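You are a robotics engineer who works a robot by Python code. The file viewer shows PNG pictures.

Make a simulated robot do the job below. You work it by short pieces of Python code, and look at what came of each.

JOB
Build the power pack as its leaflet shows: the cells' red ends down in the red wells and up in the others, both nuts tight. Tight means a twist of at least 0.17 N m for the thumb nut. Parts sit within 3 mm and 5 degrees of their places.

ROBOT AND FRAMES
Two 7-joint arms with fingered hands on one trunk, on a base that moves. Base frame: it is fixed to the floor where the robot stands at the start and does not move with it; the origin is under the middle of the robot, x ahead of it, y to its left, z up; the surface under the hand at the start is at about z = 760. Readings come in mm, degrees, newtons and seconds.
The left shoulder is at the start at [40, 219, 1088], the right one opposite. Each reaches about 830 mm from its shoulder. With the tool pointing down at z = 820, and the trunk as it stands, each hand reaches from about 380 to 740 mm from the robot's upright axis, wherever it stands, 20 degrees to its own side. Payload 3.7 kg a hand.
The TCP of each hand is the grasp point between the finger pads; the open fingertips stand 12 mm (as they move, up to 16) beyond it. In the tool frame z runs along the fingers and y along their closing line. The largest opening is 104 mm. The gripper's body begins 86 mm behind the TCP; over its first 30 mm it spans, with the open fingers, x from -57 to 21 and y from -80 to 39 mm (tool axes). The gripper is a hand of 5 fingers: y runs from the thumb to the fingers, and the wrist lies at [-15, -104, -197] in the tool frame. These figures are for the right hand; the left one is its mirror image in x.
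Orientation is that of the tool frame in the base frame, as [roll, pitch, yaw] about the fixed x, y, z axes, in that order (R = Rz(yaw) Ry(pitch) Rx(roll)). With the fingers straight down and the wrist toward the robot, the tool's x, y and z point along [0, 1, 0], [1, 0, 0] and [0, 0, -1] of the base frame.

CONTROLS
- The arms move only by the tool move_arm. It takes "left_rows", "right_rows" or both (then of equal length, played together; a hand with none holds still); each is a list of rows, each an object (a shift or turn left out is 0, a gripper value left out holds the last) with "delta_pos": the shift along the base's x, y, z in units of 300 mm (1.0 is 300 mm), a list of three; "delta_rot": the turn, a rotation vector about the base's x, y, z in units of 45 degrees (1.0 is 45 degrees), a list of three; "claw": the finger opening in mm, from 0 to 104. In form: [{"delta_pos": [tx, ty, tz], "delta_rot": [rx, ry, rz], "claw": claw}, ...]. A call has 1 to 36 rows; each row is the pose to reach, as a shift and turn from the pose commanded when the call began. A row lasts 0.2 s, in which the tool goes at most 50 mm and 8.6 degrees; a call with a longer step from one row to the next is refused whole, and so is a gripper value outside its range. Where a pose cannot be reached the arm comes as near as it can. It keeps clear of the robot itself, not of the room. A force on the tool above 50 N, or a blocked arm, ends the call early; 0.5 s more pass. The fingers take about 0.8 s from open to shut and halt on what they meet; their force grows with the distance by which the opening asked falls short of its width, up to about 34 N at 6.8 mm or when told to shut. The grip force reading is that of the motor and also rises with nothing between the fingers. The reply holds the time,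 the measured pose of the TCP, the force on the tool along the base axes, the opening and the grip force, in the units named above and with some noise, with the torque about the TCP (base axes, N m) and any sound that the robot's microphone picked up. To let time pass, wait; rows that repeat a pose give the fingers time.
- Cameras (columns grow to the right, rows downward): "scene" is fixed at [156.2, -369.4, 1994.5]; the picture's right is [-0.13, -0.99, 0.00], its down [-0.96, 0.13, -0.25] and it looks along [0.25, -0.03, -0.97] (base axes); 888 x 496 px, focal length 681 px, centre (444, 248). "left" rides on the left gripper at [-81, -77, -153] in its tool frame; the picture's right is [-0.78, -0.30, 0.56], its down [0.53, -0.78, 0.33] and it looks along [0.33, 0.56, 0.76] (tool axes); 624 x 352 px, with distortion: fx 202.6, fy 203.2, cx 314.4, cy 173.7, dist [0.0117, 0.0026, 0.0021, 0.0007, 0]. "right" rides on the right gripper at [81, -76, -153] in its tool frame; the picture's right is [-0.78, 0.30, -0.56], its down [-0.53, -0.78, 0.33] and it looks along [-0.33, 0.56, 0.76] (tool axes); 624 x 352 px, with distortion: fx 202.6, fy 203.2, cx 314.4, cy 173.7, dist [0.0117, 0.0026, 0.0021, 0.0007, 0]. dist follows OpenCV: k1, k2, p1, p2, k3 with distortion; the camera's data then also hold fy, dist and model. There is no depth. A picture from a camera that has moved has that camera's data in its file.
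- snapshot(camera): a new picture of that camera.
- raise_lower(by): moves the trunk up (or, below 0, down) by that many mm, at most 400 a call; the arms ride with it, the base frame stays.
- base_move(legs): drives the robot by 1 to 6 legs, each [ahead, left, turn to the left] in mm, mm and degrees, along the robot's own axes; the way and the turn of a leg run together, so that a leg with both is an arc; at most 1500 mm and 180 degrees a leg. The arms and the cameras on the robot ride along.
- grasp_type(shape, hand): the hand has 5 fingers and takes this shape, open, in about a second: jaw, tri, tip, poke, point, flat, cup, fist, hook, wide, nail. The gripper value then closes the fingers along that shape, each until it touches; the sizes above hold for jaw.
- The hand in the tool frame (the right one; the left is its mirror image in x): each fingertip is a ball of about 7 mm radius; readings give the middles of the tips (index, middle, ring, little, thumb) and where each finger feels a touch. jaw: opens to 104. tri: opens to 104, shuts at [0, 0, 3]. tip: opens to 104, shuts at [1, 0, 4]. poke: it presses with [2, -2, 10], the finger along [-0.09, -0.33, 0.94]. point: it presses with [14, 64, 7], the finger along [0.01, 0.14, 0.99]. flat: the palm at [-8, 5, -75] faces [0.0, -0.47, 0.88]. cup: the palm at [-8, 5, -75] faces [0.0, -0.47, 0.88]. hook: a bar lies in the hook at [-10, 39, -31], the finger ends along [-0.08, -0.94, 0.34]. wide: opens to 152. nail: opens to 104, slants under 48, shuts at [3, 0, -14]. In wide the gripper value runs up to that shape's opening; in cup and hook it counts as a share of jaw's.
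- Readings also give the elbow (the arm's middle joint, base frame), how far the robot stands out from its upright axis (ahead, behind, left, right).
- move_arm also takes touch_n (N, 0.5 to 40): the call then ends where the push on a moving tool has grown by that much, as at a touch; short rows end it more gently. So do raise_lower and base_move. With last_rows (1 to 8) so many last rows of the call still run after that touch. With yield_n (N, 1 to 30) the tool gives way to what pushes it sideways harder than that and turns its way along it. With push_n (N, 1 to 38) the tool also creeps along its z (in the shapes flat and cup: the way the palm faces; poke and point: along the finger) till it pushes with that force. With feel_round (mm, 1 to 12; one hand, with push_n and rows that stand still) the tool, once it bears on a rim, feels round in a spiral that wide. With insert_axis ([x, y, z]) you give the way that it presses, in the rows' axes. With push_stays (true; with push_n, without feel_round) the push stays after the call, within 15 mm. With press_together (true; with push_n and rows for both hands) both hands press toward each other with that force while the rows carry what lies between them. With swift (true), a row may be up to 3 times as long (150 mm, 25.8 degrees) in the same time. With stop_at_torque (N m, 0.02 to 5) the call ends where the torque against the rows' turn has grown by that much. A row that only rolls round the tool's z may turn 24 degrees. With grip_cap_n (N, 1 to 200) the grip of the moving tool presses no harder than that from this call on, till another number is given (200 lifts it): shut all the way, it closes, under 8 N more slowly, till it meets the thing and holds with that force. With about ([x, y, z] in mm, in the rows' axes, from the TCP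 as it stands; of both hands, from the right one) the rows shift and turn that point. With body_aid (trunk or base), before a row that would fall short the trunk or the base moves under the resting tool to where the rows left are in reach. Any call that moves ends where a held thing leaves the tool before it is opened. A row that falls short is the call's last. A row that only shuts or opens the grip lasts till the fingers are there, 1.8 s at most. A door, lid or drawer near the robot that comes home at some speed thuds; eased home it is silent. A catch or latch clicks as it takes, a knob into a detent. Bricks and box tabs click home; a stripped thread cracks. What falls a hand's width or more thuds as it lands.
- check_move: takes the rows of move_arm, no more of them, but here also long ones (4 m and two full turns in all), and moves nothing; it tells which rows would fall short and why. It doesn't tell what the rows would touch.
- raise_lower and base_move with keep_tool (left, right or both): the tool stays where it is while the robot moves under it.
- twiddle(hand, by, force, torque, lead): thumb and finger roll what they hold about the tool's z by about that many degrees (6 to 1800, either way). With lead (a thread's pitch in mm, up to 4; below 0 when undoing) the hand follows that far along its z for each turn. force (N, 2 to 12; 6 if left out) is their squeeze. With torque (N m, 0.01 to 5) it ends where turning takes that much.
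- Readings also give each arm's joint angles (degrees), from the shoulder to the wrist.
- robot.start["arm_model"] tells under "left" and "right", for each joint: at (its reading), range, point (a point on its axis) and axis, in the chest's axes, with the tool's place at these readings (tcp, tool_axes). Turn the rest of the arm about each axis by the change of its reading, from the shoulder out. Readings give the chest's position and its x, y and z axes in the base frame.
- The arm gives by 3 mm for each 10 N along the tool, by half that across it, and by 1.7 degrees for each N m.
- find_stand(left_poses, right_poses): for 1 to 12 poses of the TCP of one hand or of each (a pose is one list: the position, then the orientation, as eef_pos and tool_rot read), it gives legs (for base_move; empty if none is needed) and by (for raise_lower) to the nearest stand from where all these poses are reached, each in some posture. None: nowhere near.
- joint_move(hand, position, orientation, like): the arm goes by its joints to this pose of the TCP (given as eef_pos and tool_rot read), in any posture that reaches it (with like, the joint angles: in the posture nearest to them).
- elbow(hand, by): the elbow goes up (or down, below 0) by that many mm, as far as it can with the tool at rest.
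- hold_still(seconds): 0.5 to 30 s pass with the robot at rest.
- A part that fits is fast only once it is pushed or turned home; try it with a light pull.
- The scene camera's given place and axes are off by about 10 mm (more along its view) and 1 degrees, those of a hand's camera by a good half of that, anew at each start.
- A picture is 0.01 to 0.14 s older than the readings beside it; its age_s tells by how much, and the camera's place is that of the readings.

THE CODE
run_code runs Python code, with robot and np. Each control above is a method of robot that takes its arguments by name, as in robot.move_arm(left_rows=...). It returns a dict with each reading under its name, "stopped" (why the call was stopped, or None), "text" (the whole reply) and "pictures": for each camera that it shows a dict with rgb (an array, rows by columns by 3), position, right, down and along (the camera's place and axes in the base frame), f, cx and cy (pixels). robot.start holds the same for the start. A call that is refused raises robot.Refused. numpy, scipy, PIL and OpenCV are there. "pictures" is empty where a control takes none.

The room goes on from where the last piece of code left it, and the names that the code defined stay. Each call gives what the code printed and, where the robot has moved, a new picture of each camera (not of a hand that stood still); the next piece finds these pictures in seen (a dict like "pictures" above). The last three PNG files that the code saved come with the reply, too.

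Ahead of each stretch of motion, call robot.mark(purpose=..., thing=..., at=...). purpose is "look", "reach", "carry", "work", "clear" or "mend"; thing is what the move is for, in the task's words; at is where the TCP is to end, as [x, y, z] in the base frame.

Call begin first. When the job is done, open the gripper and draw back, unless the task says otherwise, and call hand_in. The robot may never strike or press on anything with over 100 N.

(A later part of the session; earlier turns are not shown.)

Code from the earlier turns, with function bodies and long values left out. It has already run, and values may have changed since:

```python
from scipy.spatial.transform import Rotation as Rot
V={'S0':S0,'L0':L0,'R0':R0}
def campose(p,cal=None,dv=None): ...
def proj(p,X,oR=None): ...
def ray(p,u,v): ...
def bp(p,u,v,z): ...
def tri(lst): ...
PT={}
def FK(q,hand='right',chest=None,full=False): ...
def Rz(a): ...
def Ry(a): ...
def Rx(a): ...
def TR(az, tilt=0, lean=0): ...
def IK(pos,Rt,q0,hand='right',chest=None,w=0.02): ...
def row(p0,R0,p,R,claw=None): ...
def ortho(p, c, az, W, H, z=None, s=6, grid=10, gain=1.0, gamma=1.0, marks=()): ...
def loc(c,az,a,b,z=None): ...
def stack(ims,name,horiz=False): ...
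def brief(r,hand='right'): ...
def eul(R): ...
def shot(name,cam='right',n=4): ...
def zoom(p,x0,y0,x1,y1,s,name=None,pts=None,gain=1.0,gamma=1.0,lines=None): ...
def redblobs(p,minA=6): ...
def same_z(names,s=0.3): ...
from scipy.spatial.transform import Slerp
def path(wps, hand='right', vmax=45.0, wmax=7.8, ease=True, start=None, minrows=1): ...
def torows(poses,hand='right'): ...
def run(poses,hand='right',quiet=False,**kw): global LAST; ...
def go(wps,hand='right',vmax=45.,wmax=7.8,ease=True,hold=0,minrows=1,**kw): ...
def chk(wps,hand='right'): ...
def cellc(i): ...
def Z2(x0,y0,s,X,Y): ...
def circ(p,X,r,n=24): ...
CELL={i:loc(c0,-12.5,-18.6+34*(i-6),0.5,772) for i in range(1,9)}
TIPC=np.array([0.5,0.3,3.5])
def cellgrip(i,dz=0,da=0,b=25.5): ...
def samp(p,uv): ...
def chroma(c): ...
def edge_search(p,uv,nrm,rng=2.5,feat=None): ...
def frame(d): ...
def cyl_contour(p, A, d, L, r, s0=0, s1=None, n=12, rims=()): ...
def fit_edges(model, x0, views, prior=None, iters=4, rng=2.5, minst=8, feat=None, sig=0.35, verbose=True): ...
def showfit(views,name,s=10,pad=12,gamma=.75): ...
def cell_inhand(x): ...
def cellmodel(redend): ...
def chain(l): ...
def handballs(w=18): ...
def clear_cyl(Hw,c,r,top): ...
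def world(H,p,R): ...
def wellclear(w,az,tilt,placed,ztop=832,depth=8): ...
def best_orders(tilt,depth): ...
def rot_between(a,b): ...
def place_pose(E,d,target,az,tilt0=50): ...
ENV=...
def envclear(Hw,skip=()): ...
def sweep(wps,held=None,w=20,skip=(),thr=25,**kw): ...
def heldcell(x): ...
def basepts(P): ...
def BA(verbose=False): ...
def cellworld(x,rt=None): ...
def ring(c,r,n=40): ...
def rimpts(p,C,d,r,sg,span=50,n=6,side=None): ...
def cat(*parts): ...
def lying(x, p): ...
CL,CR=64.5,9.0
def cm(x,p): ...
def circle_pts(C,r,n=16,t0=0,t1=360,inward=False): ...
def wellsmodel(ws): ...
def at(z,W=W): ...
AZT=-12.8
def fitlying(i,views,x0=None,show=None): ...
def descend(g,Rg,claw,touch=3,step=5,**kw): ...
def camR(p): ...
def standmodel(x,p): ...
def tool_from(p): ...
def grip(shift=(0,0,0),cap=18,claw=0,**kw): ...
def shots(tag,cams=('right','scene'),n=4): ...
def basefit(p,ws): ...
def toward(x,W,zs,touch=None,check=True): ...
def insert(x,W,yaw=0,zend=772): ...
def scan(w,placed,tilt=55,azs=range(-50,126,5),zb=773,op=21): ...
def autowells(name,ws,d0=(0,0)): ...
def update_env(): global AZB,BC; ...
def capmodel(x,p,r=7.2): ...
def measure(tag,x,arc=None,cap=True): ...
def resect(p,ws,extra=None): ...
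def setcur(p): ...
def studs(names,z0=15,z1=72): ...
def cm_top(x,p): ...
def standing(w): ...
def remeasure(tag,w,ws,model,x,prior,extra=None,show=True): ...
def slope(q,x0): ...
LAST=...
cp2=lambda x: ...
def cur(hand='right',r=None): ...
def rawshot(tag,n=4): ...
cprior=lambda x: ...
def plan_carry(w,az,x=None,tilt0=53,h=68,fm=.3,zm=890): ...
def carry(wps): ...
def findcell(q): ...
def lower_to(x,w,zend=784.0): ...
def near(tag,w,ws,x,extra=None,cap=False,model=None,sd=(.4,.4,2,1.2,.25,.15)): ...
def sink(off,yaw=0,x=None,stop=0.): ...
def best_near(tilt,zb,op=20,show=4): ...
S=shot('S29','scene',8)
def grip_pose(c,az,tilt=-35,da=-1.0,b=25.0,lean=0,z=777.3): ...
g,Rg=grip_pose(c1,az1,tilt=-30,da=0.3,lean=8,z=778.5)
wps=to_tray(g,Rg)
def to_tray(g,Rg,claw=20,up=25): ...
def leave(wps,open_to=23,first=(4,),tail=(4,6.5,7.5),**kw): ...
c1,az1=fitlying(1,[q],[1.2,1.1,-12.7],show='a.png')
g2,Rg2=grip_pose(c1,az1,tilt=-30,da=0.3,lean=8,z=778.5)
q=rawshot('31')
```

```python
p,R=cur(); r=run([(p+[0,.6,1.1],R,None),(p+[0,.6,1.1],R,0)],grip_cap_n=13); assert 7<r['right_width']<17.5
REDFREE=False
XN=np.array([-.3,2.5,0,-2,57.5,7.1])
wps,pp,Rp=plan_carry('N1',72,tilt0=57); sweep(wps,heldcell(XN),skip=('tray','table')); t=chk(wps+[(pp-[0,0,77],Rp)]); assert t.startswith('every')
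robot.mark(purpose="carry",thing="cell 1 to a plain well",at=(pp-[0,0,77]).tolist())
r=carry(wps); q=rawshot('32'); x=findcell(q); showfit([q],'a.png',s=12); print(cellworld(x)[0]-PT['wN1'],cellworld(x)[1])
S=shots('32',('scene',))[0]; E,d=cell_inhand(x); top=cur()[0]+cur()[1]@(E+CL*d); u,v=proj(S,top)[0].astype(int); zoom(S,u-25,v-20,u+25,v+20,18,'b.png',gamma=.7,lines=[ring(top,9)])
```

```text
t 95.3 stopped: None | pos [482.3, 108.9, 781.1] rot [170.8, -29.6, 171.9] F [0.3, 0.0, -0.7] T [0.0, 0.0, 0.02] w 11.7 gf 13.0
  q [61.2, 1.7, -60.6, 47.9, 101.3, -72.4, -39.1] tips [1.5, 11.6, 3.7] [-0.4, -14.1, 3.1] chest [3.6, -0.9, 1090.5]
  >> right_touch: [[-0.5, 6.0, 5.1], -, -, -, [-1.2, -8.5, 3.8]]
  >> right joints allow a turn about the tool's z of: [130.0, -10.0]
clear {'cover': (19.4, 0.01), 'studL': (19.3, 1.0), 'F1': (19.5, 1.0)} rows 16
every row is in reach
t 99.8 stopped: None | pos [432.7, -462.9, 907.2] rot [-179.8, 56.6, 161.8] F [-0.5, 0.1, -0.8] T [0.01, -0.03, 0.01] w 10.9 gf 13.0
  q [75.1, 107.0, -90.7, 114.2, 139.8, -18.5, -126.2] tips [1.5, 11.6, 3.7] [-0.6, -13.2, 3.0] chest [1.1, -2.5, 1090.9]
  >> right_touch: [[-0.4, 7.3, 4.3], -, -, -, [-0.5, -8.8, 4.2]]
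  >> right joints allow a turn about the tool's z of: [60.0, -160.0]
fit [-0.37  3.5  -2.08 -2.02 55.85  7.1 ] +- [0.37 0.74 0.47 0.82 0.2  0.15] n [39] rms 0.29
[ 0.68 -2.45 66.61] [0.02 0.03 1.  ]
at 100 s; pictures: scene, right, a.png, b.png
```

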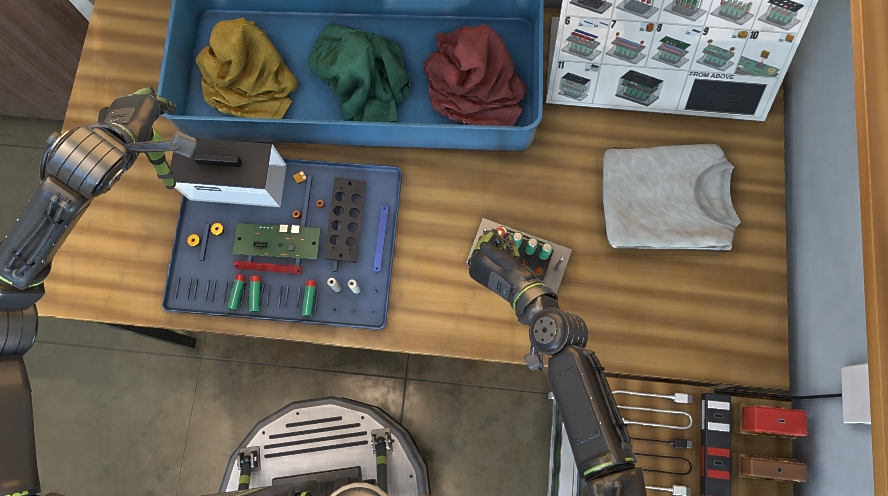

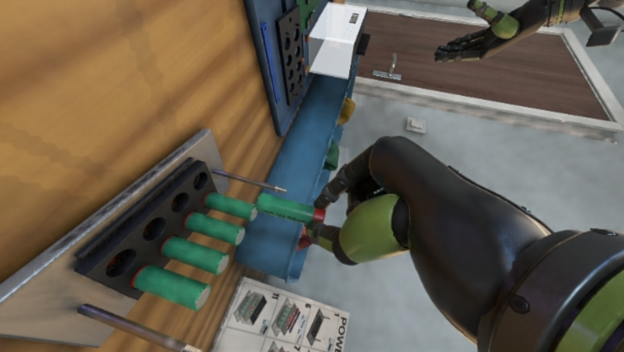

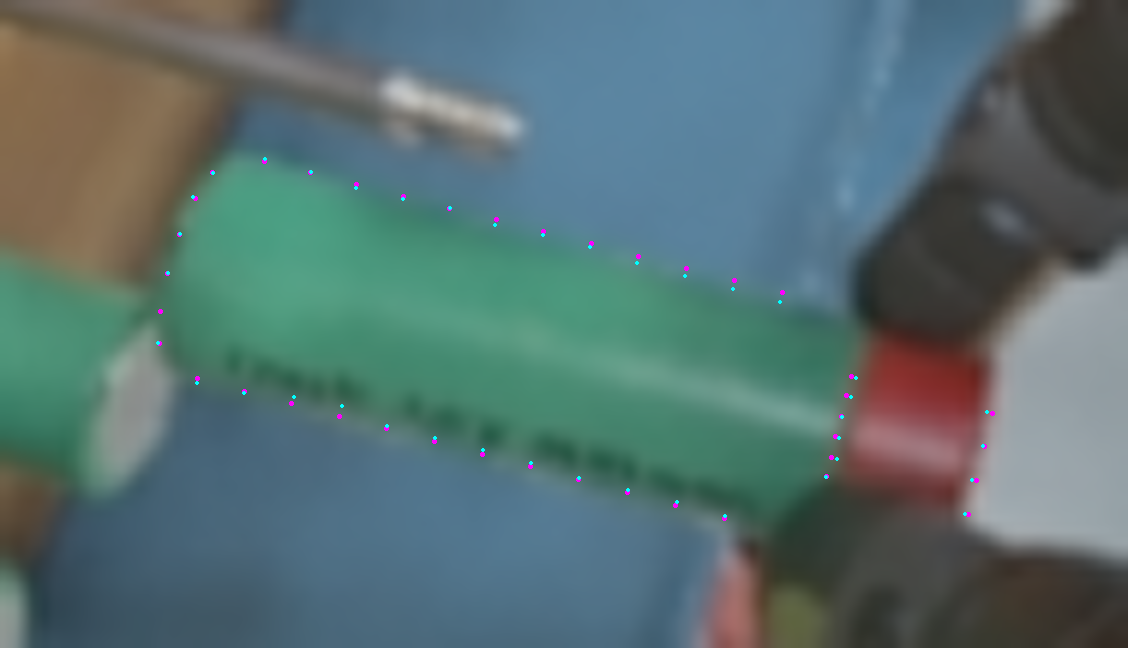

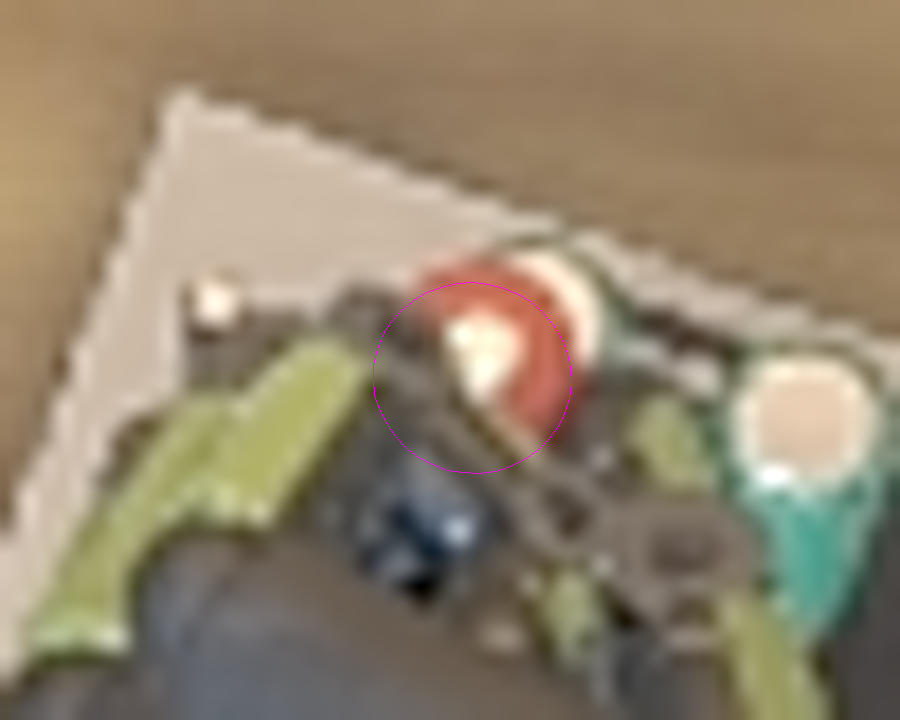

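```python
def capmodel(x,p,r=7.2):
    E,d=cell_inhand(x); pt,Rt=p['rt']; C=pt+Rt@(E+CL*d); t0,t1=p.get('arc',(0,360))
    return circle_pts(C,r if REDFREE else 9.0,16 if t1-t0>200 else 10,t0,t1)
resect(q,['N1','N2','N3','N4'],studs(['studR'],3,40)); setcur(q); S['rt']=q['rt']; S['cap']=True; S['arc']=(-100,30)
cpr=lambda x:(x-XN)/[1.2,1.5,4,6,3,.15]
x=fit_edges(cm,x,[q,S],cpr,iters=5,rng=2); showfit([q,S],'c.png',s=14); print(cellworld(x)[0]-PT['wN1'],cellworld(x)[1])
```

```text
fit [-0.76  0.2   0.23] +- [0.14 0.07 0.13] n [95] rms 0.23
fit [-0.42  4.31 -1.89 -2.85 56.03  7.1 ] +- [0.21 0.26 0.35 0.51 0.12 0.15] n [40, 10] rms 0.28
[ 2.08 -2.95 66.09] [0.03 0.02 1.  ]
at 100 s; pictures: c.png
```

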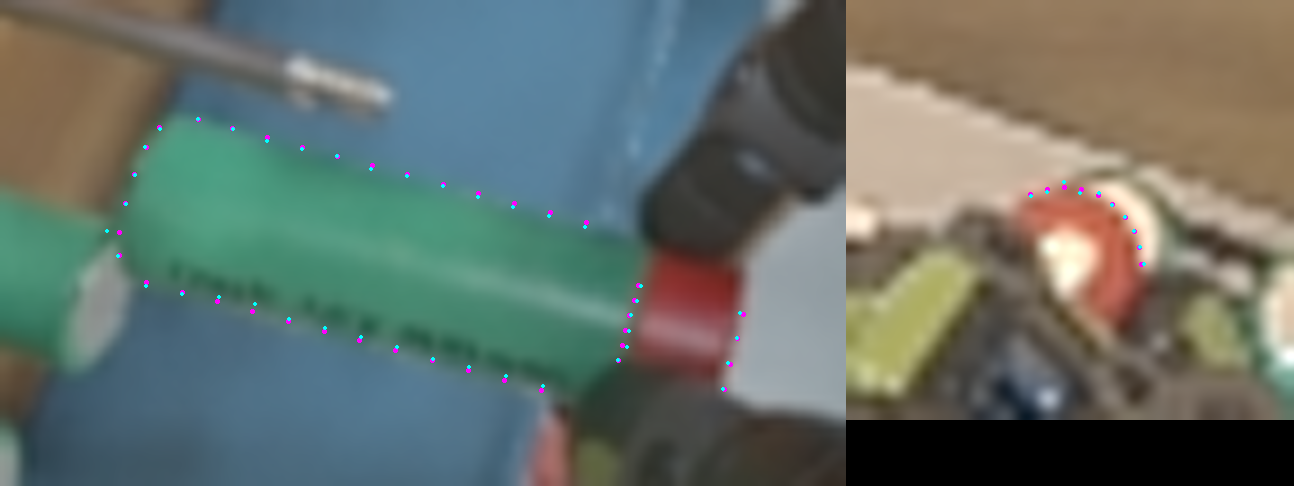

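```python
def near(tag,w,ws,x,extra=None,cap=False,model=None,sd=(.4,.4,2,1.2,.25,.15),arc=None):
    vv=shots(tag,('right','scene') if cap else ('right',)); q=vv[0]; resect(q,ws,extra); setcur(q)
    if cap:
        vv[1]['rt']=q['rt']; vv[1]['cap']=True
        if arc: vv[1]['arc']=arc
    m=x.copy(); x=fit_edges(model or cm,x,vv,lambda x:(x-m)/np.array(sd),iters=5,rng=2.5); showfit(vv,'a.png',s=12)
    B,d=cellworld(x); print('   TCP',q['rt'][0],'offset',B-PT['w'+w],d)
    u,v=proj(q,PT['w'+w])[0].astype(int); zoom(q,u-20,v-22,u+34,v+22,14,'b.png',gamma=.5,lines=[ring(PT['w'+w],9.4)])
    return x,q,B-PT['w'+w]
r=lower_to(x,'N1')
x,q,off=near('33','N1',['N2','N3','N4'],x,cap=True,arc=(-100,30))
```

```text
{}
t 101.7 stopped: None | pos [429.1, -462.2, 846.5] rot [176.4, 57.7, 158.5] F [0.3, 0.2, -0.1] T [-0.02, 0.0, -0.01] w 10.9 gf 12.9
  q [104.6, 107.3, -125.5, 111.0, 145.5, -16.7, -141.8] tips [1.5, 11.6, 3.7] [-0.6, -13.2, 3.0] chest [-0.5, -3.0, 1088.6]
  >> right_touch: [[-0.1, 6.8, 5.1], -, -, -, [-0.6, -9.1, 4.0]]
  >> right joints allow a turn about the tool's z of: [30.0, -190.0]
fit [-0.89  0.23  1.68] +- [0.42 0.12 0.18] n [59] rms 0.27
fit [-0.78  4.52 -2.31 -3.73 56.04  7.1 ] +- [0.17 0.21 0.32 0.48 0.11 0.15] n [40, 10] rms 0.27
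   TCP [ 430.59 -461.84  845.27] offset [-1.18  0.22  4.86] [0.02 0.   1.  ]
at 102 s; pictures: scene, right, a.png, b.png
```

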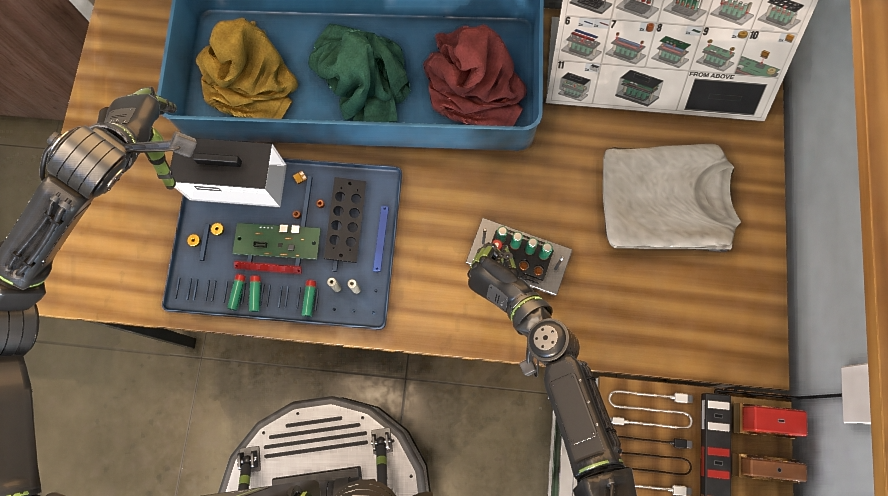

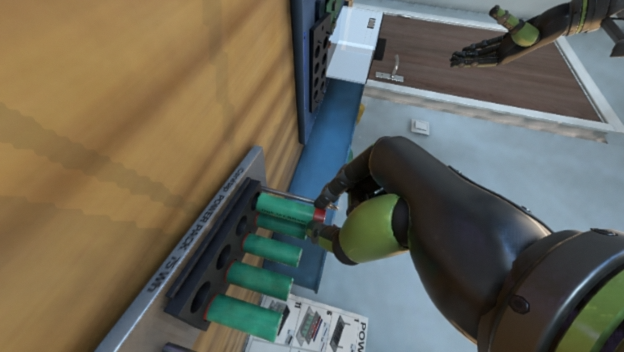

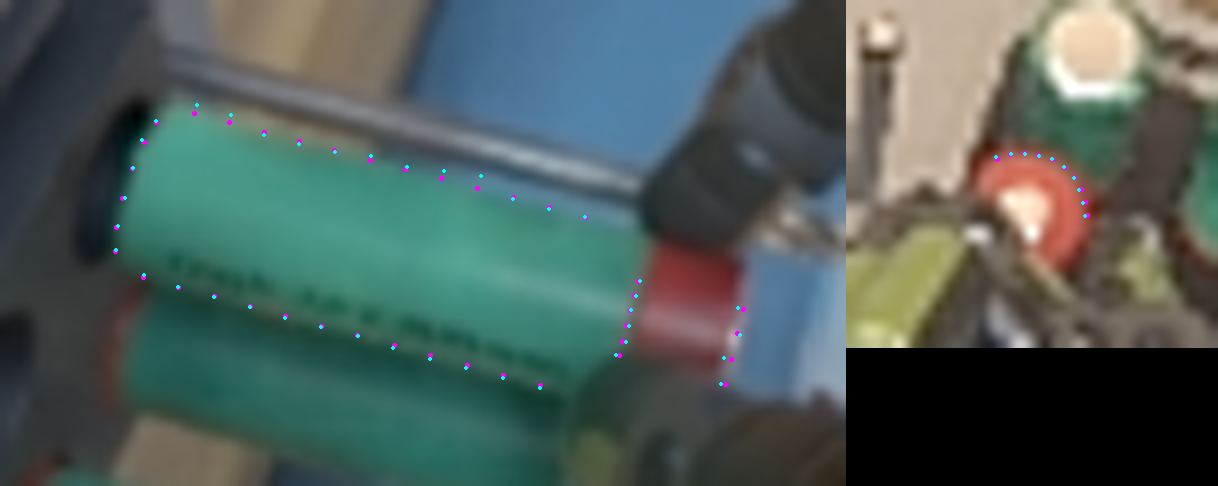

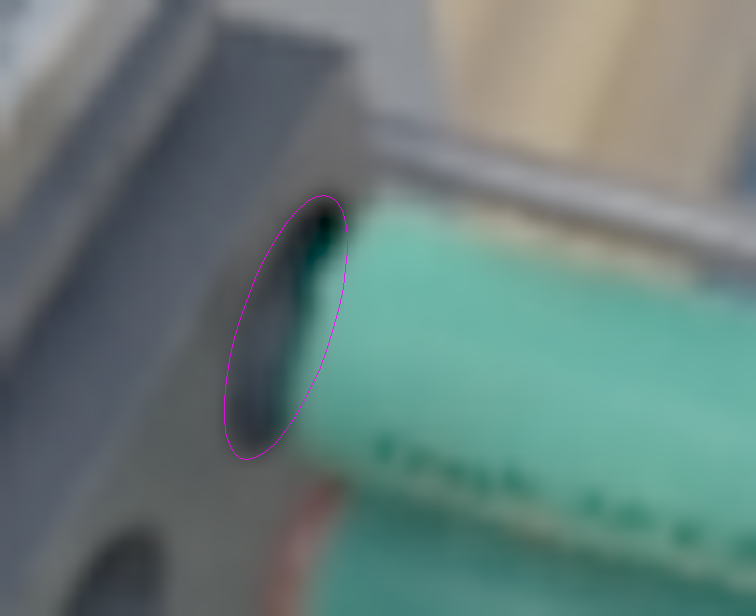

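```python
def approach(off,h=1.4):
    p,R=cur(); s=np.r_[-off[:2],0]; dz=off[2]-h
    return run([(p+s-[0,0,dz*.4],R,None),(p+s-[0,0,dz*.85],R,None),(p+s-[0,0,dz],R,None)])
robot.mark(purpose="carry",thing="cell 1 into the plain well",at=(cur()[0]-off-[0,0,9.5]).tolist())
r=approach(off)
x,q,off=near('34','N1',['N2','N3','N4'],x,cap=True,arc=(-100,30))
if np.linalg.norm(off[:2])<1.5: r=sink(off,x=x)
```

```text
t 102.6 stopped: None | pos [430.8, -461.4, 841.8] rot [176.4, 57.7, 158.5] F [0.1, 0.1, -0.8] T [0.0, 0.0, -0.01] w 10.9 gf 12.7
  q [105.9, 107.1, -127.2, 110.5, 146.2, -16.6, -142.9] tips [1.5, 11.6, 3.7] [1.5, -14.4, 2.3] chest [-0.4, -3.0, 1088.6]
  >> right_touch: [[-0.5, 6.6, 5.3], -, -, -, [1.2, -9.1, 4.1]]
  >> right joints allow a turn about the tool's z of: [20.0, -190.0]
fit [-0.35 -0.05 -0.62] +- [0.41 0.12 0.17] n [60] rms 0.26
fit [-0.47  3.71  2.06 -3.49 56.67  7.1 ] +- [0.19 0.21 0.34 0.46 0.11 0.15] n [40, 10] rms 0.39
   TCP [ 432.37 -462.52  841.7 ] offset [1.43 4.19 0.73] [-0.01 -0.07  1.  ]
at 103 s; pictures: scene, right, a.png, b.png
```

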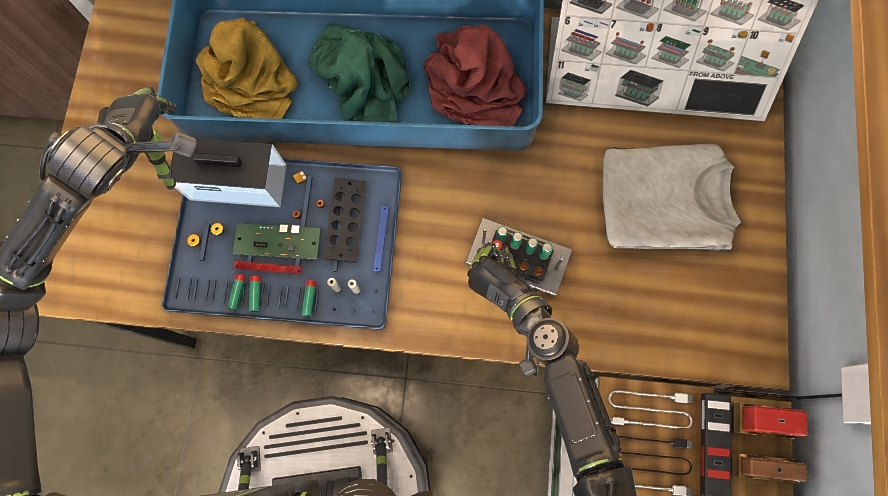

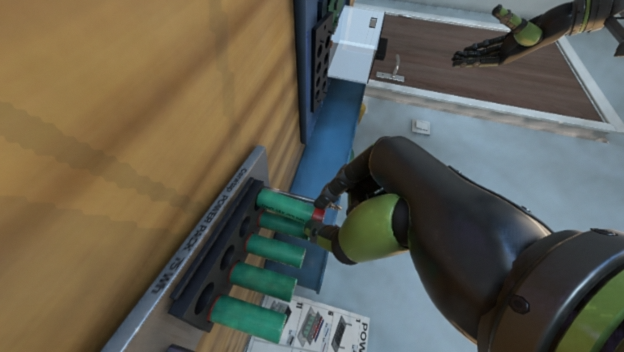

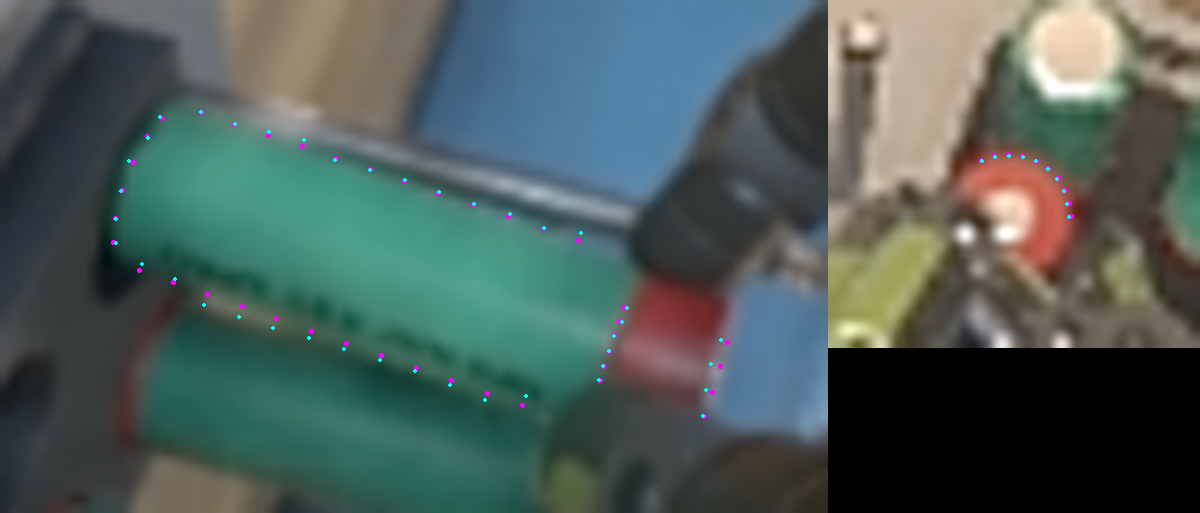

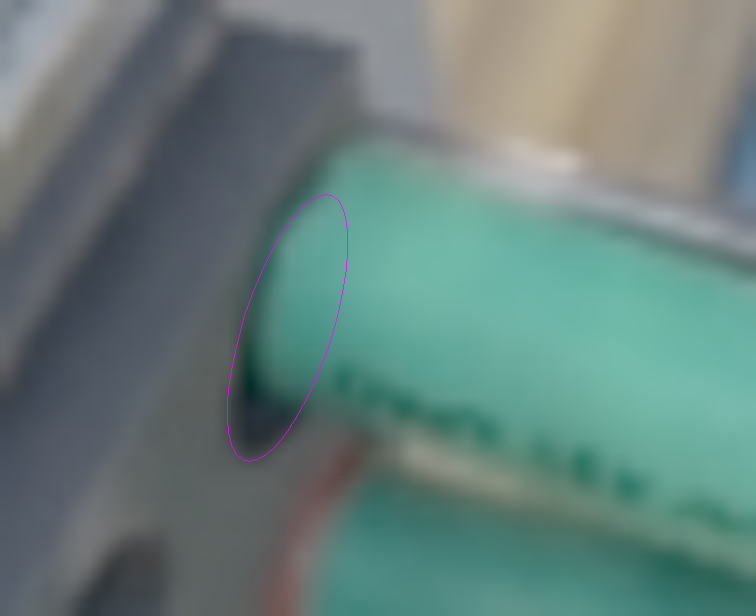

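```python
def watch(n=2,dt=.6):
    global LAST,x
    for k in range(n):
        r=robot.hold_still(seconds=dt); LAST=r; q=rawshot('w',2); m=x.copy()
        best=None
        for s in (-5,0,5):
            xx=fit_edges(cm,x+[0,0,s,0,0,0],[q],lambda x:(x-m)/[.5,.4,6,2,.4,.15],iters=4,rng=3,verbose=False)
            uv=proj(q,q['_X']); e=np.abs(((uv-q['_m'][0])*q['_m'][1]).sum(1)); sc=np.sum((e<.5)&q['_m'][2])
            if best is None or sc>best[0]: best=(sc,xx)
        x=best[1]; print(r['time_s'],r['right_fingertips'][0],r['right_fingertips'][4],r['right_width'],r['right_grasp_force'],x)
watch(3,.5)
```

```text
103.1 [1.5, 11.6, 3.7] [0.8, -13.8, 2.0] 11.2 12.8 [-1.01  3.73  1.99 -3.71 56.62  7.1 ]
103.6 [1.5, 11.6, 3.7] [0.8, -13.8, 2.0] 11.3 13.1 [-1.15  3.67  1.94 -3.66 56.57  7.1 ]
104.1 [1.5, 11.6, 3.7] [0.0, -13.9, 3.3] 10.6 12.8 [-1.66  3.83  0.68 -3.75 55.98  7.1 ]
at 104 s; pictures: scene
```

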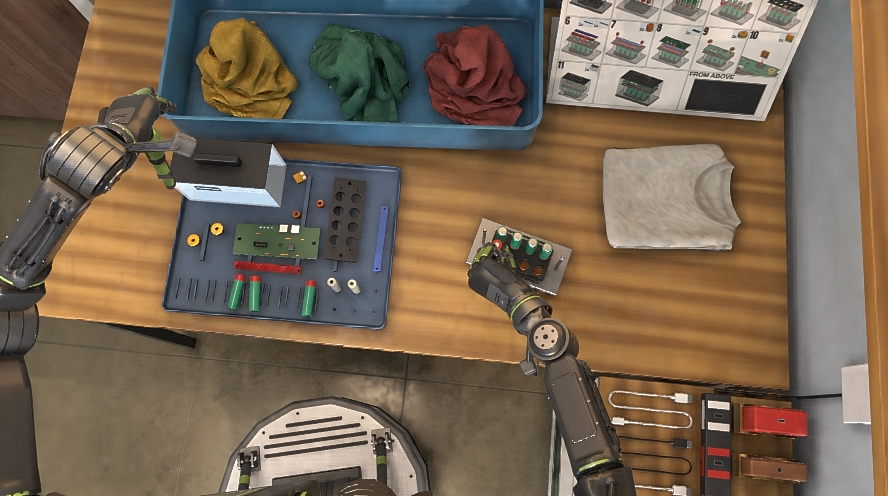

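```python
watch(3,.5)
```

```text
104.7 [1.5, 11.6, 3.7] [0.0, -13.9, 3.3] 10.6 13.0 [-1.88  3.8   0.49 -4.03 55.83  7.1 ]
105.2 [1.5, 11.6, 3.7] [0.0, -13.9, 3.3] 10.6 13.4 [-1.96  3.71  0.62 -4.04 55.78  7.1 ]
105.7 [1.5, 11.6, 3.7] [0.0, -13.9, 3.3] 10.6 12.9 [-1.97  3.59  0.64 -3.8  55.76  7.1 ]
at 106 s; pictures: scene
```

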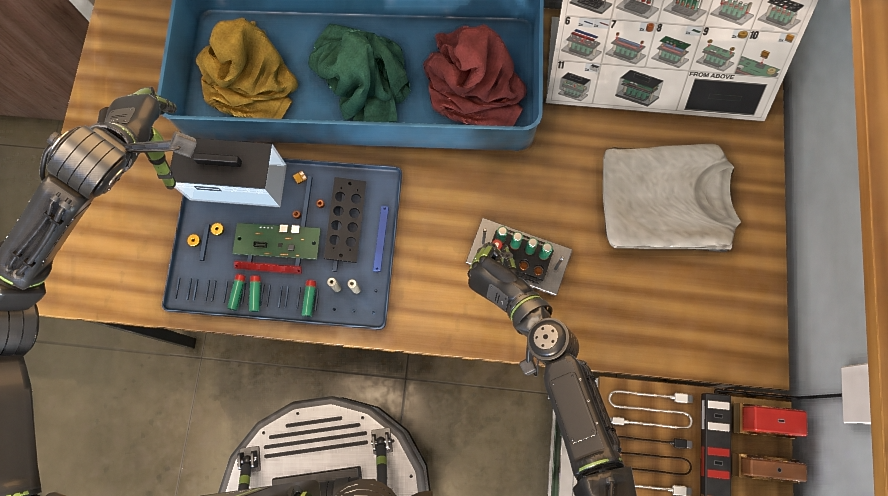

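```python
x,q,off=near('35','N1',['N2','N3','N4'],x,cap=True,arc=(-100,30))
if np.linalg.norm(off[:2])>1.3:
    approach(off,1.4); x,q,off=near('36','N1',['N2','N3','N4'],x,cap=True,arc=(-100,30))
if np.linalg.norm(off[:2])<1.5: r=sink(off,x=x)
```

```text
fit [-0.44  0.04 -0.56] +- [0.42 0.12 0.17] n [59] rms 0.26
fit [-1.62  3.64 -0.04 -3.75 55.79  7.1 ] +- [0.19 0.23 0.35 0.47 0.1  0.15] n [39, 10] rms 0.34
   TCP [ 432.46 -462.47  841.73] offset [0.2  1.25 1.51] [ 0.01 -0.04  1.  ]
t 108.4 stopped: stopped in row 11 (right hand): the force on the tool changed by as much as was asked; the commanded pose now lies on the row's line, as far along as the tool got | pos [431.2, -462.5, 832.6] rot [176.5, 57.7, 158.7] F [-0.5, 0.2, 0.2] T [0.02, 0.03, -0.03] w 10.6 gf 12.9
  q [109.0, 107.2, -130.9, 109.5, 147.5, -16.7, -145.1] tips [1.5, 11.6, 3.7] [0.0, -13.9, 3.3] chest [1.0, -2.3, 1087.6]
  >> right_touch: [[-0.2, 6.4, 4.6], -, -, -, [-0.9, -8.9, 4.1]]
  >> right joints allow a turn about the tool's z of: [20.0, -200.0]
  >> stopped in row 11 (right hand): the force on the tool changed by as much as was asked; the commanded pose now lies on the row's line, as far along as the tool got
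end over the rim: -8.260100315916247
at 108 s; pictures: scene, right, a.png, b.png
```

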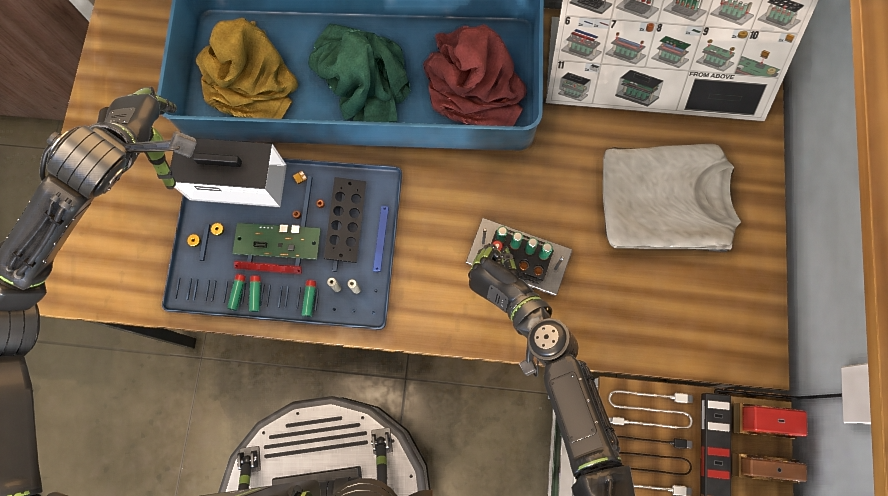

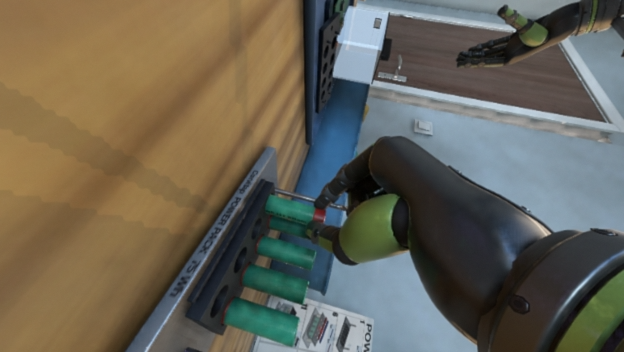

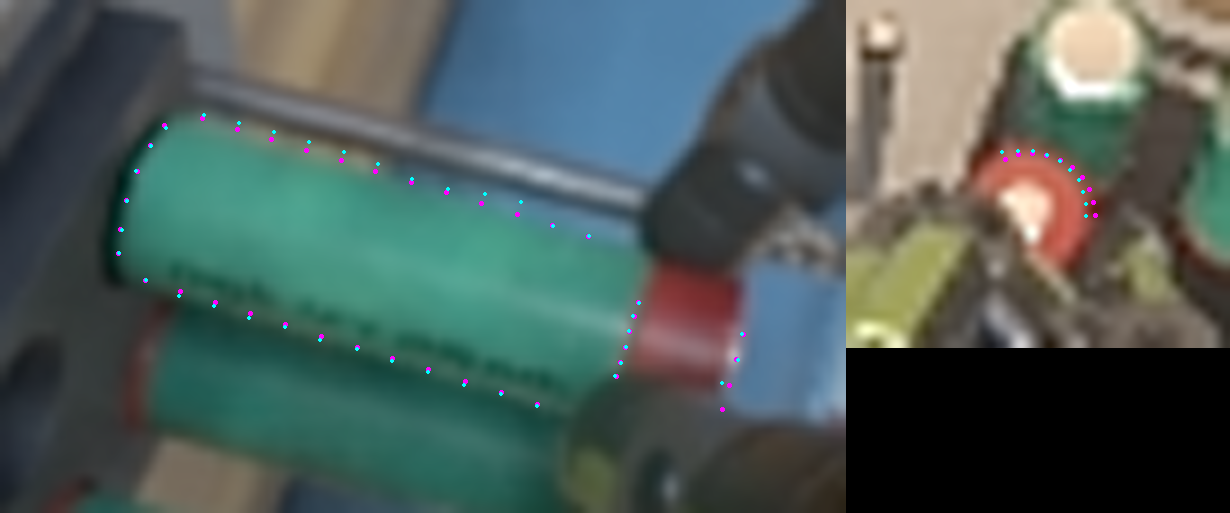

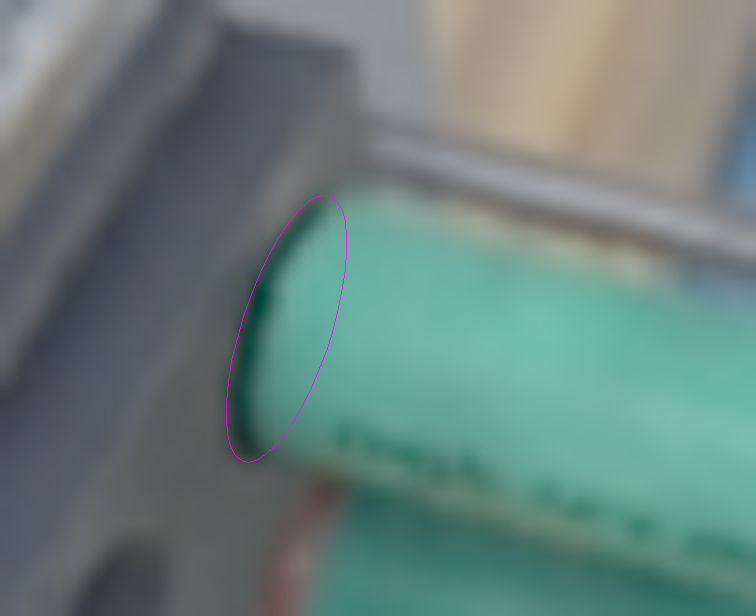

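```python
ENV['N1']=('c',PT['wN1'],9,838)
S=shot('S37','scene',6); c4,az4=fitlying(4,[S],[3.7,1.5,-17]); c5,az5=fitlying(5,[S,V['R26']],[3,1.5,-6])
f4=loc(c4,az4,0,25.3); f5=loc(c5,az5,0,25.3); mid=(f4+f5)/2; print(np.linalg.norm(f4-f5))
azp=AZT-1
def grip_at(P,az,tilt=-35,lean=0,z=777.3): return grip_pose(P,az,tilt,0,0,lean,z)
g,Rg=grip_at(loc(mid,azp,-17.8,0),azp,tilt=-34)
wps=to_tray(g,Rg); sweep(wps,w=23,skip=('tray','table')); t=chk(wps+[(g,Rg)])
```

```text
fit [  3.99   1.83 -18.31] +- [0.17 0.18 0.54] n [46] rms 0.4
fit [ 3.56  0.51 -6.2 ] +- [0.05 0.08 0.16] n [46, 46] rms 0.31
28.249769994049018
clear {'studL': (14.8, 0.04), 'F1': (19.4, 0.01), 'F2': (14.3, 0.01), 'N1': (2.7, 0.01), 'cover': (18.6, 1.0)} rows 16
every row is in reach
at 108 s; pictures: scene
```

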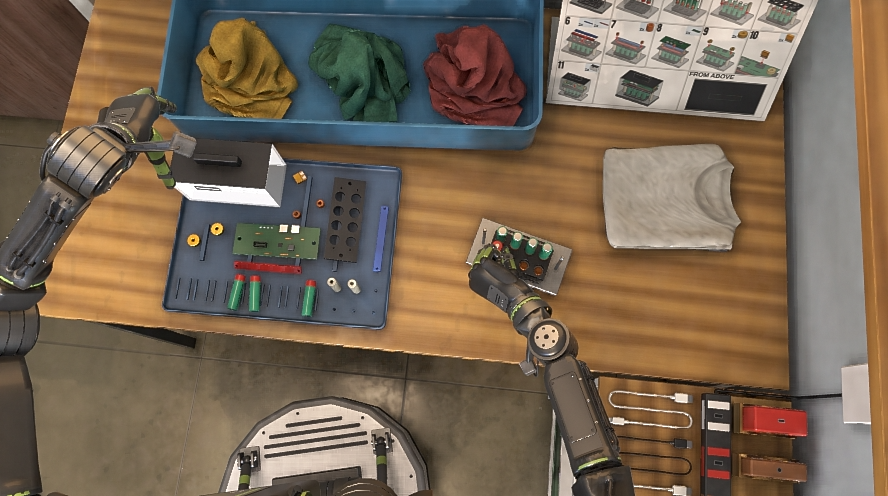

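```python
robot.mark(purpose="reach",thing="cell 4",at=g.tolist())
r=leave(wps)
q=rawshot('38'); c4,az4=fitlying(4,[q],[4,1.5,-18.3]); c5,az5=fitlying(5,[q],[3.5,.5,-6.2])
mid=(loc(c4,az4,0,25.3)+loc(c5,az5,0,25.3))/2; g2,Rg2=grip_at(loc(mid,azp,-17.8,0),azp,tilt=-34); print(g2-g,cur()[0]-g2); assert np.linalg.norm(g2-g)<4
r=descend(g2,Rg2,20,touch=4,step=3); print(cur()[0]-g2)
q=rawshot('39'); zoom(q,230,160,380,290,9,'b.png',gamma=.7)
```

```text
t 114.2 stopped: None | pos [462.0, 5.6, 795.6] rot [179.8, -33.9, 166.4] F [1.0, 1.1, 0.2] T [-0.02, -0.04, -0.01] w 20.6 gf 0.1
  q [72.8, 20.4, -86.0, 63.8, 125.1, -68.1, -34.4] tips [0.3, 17.3, 4.3] [0.4, -19.0, 2.6] chest [2.5, -0.3, 1091.0]
  >> right joints allow a turn about the tool's z of: [160.0, -40.0]
fit [  4.6    1.49 -17.82] +- [0.09 0.13 0.29] n [41] rms 0.36
fit [ 4.26  1.68 -6.09] +- [0.07 0.09 0.21] n [46] rms 0.28
[ 0.3 -0.6  0. ] [-0.78 -0.44 18.28]
t 116.0 stopped: None | pos [462.6, 5.0, 776.9] rot [179.9, -33.9, 166.3] F [0.1, 0.1, 1.0] T [-0.03, 0.04, 0.01] w 20.6 gf 0.2
  q [70.9, 19.3, -85.7, 61.1, 124.4, -68.1, -36.8] tips [0.3, 17.3, 4.3] [0.4, -19.0, 2.6] chest [2.5, -0.2, 1091.0]
  >> right joints allow a turn about the tool's z of: [160.0, -30.0]
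[ 0.97 -1.21 -1.34]
at 116 s; pictures: scene, right, b.png
```

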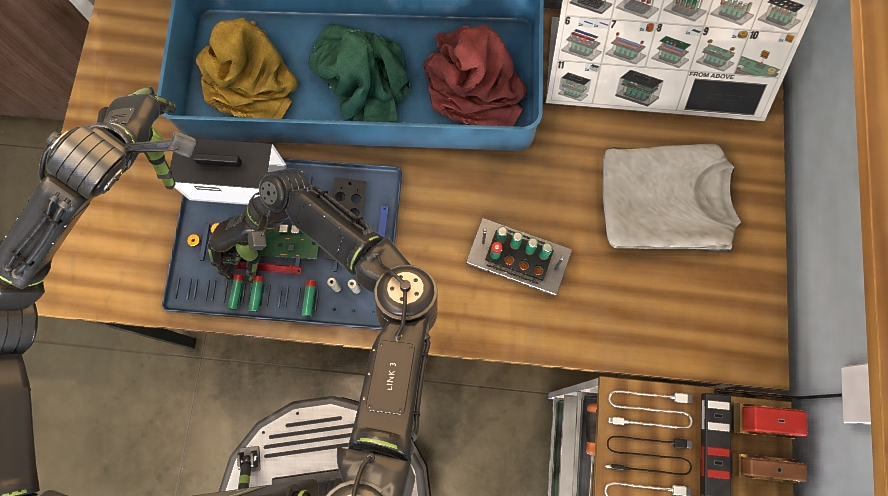

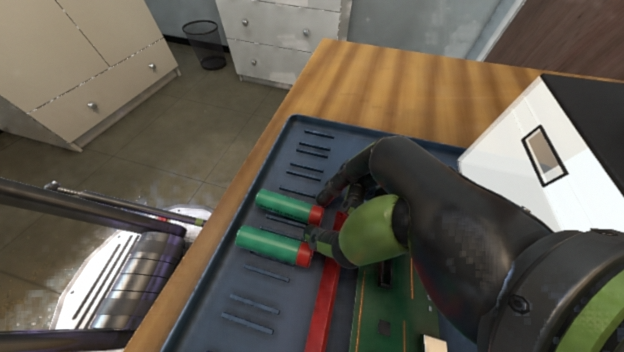

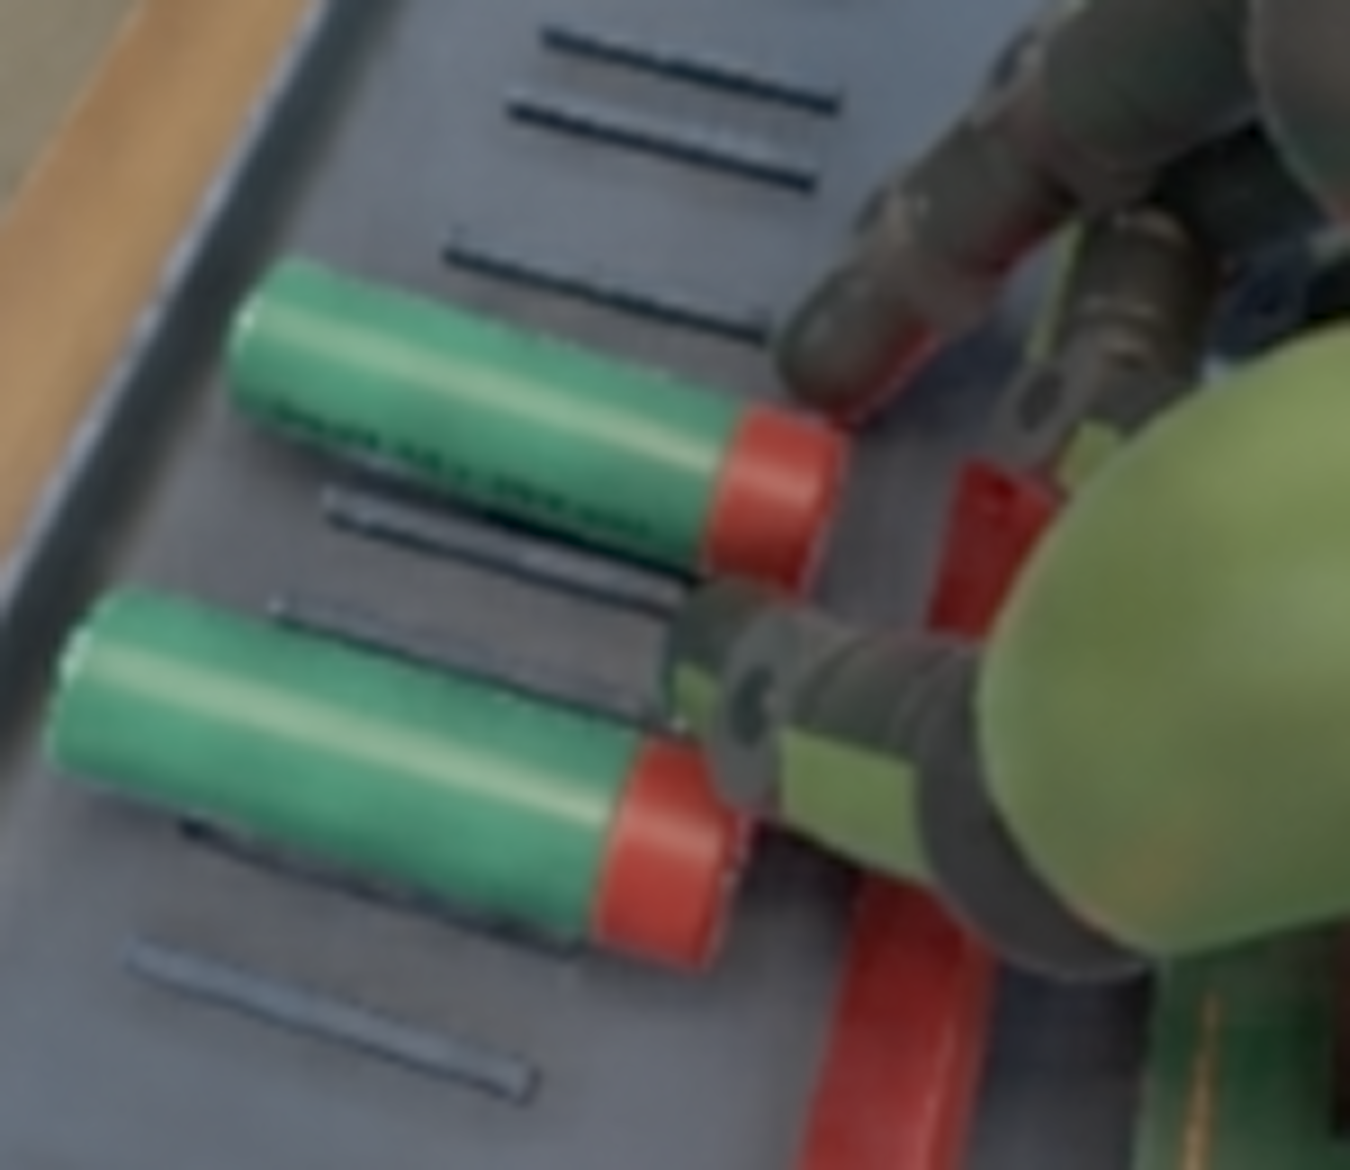

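```python
p,R=cur(); r=run([(p+[-.5,.3,.6],R,None),(p+[-.5,.3,.6],R,0)],grip_cap_n=12); assert 7<r['right_width']<17.5
XN=np.array([-.5,2.8,0,2,57.5,7.1])
def high(tag,w,ws,extra,arc=(-100,30)):
    q=rawshot(tag); x=findcell(q); resect(q,ws,extra); setcur(q); S=shots(tag,('scene',))[0]; S['rt']=q['rt']; S['cap']=True; S['arc']=arc
    x=fit_edges(cm,x,[q,S],cpr,iters=5,rng=2); showfit([q,S],'c.png',s=14); print(cellworld(x)[0]-PT['w'+w],cellworld(x)[1]); return x
wps,pp,Rp=plan_carry('N2',76); sweep(wps,heldcell(XN),skip=('tray','table')); t=chk(wps); assert t.startswith('every')
robot.mark(purpose="carry",thing="cell 4 to a plain well",at=(pp-[0,0,77]).tolist())
r=carry(wps); x=high('40','N2',['N2','N3','N4'],studs(['studR'],3,40))
```

```text
t 117.3 stopped: None | pos [461.9, 7.1, 776.1] rot [179.9, -33.9, 166.3] F [-0.4, 0.1, 0.0] T [-0.01, -0.01, -0.02] w 14.4 gf 8.0
  q [70.9, 19.3, -85.7, 61.4, 124.3, -67.9, -36.6] tips [1.0, 13.8, 4.0] [0.4, -14.1, 3.3] chest [2.4, -0.3, 1091.0]
  >> right_touch: [[0.2, 10.1, 4.9], -, -, -, [-1.4, -8.1, 3.6]]
  >> right joints allow a turn about the tool's z of: [160.0, -30.0]
clear {'cover': (12.0, 0.01), 'N1': (17.5, 1.0), 'F2': (19.5, 1.0)} rows 15
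every row is in reach
t 121.4 stopped: None | pos [419.2, -488.8, 909.8] rot [-180.0, 53.0, 165.8] F [0.0, -0.6, -1.2] T [0.01, 0.01, -0.01] w 12.9 gf 11.8
  q [95.9, 108.6, -102.9, 107.1, 134.1, -36.0, -123.3] tips [1.2, 13.2, 4.2] [1.5, -12.3, 2.7] chest [0.1, -2.7, 1089.1]
  >> right_touch: [[1.0, 8.8, 5.3], -, -, -, [-0.1, -8.0, 3.9]]
  >> right joints allow a turn about the tool's z of: [100.0, -150.0]
fit [ 1.29  3.24 -0.7   1.13 58.29  7.1 ] +- [0.38 0.73 0.43 0.68 0.2  0.15] n [40] rms 0.3
fit [-0.68 -0.09  0.42] +- [0.23 0.06 0.2 ] n [76] rms 0.22
fit [ 1.39  3.11 -0.94  1.31 58.29  7.1 ] +- [0.23 0.33 0.33 0.47 0.13 0.15] n [40, 10] rms 0.29
[ 1.43 -0.87 66.05] [0.01 0.01 1.  ]
at 121 s; pictures: scene, right, c.png
```

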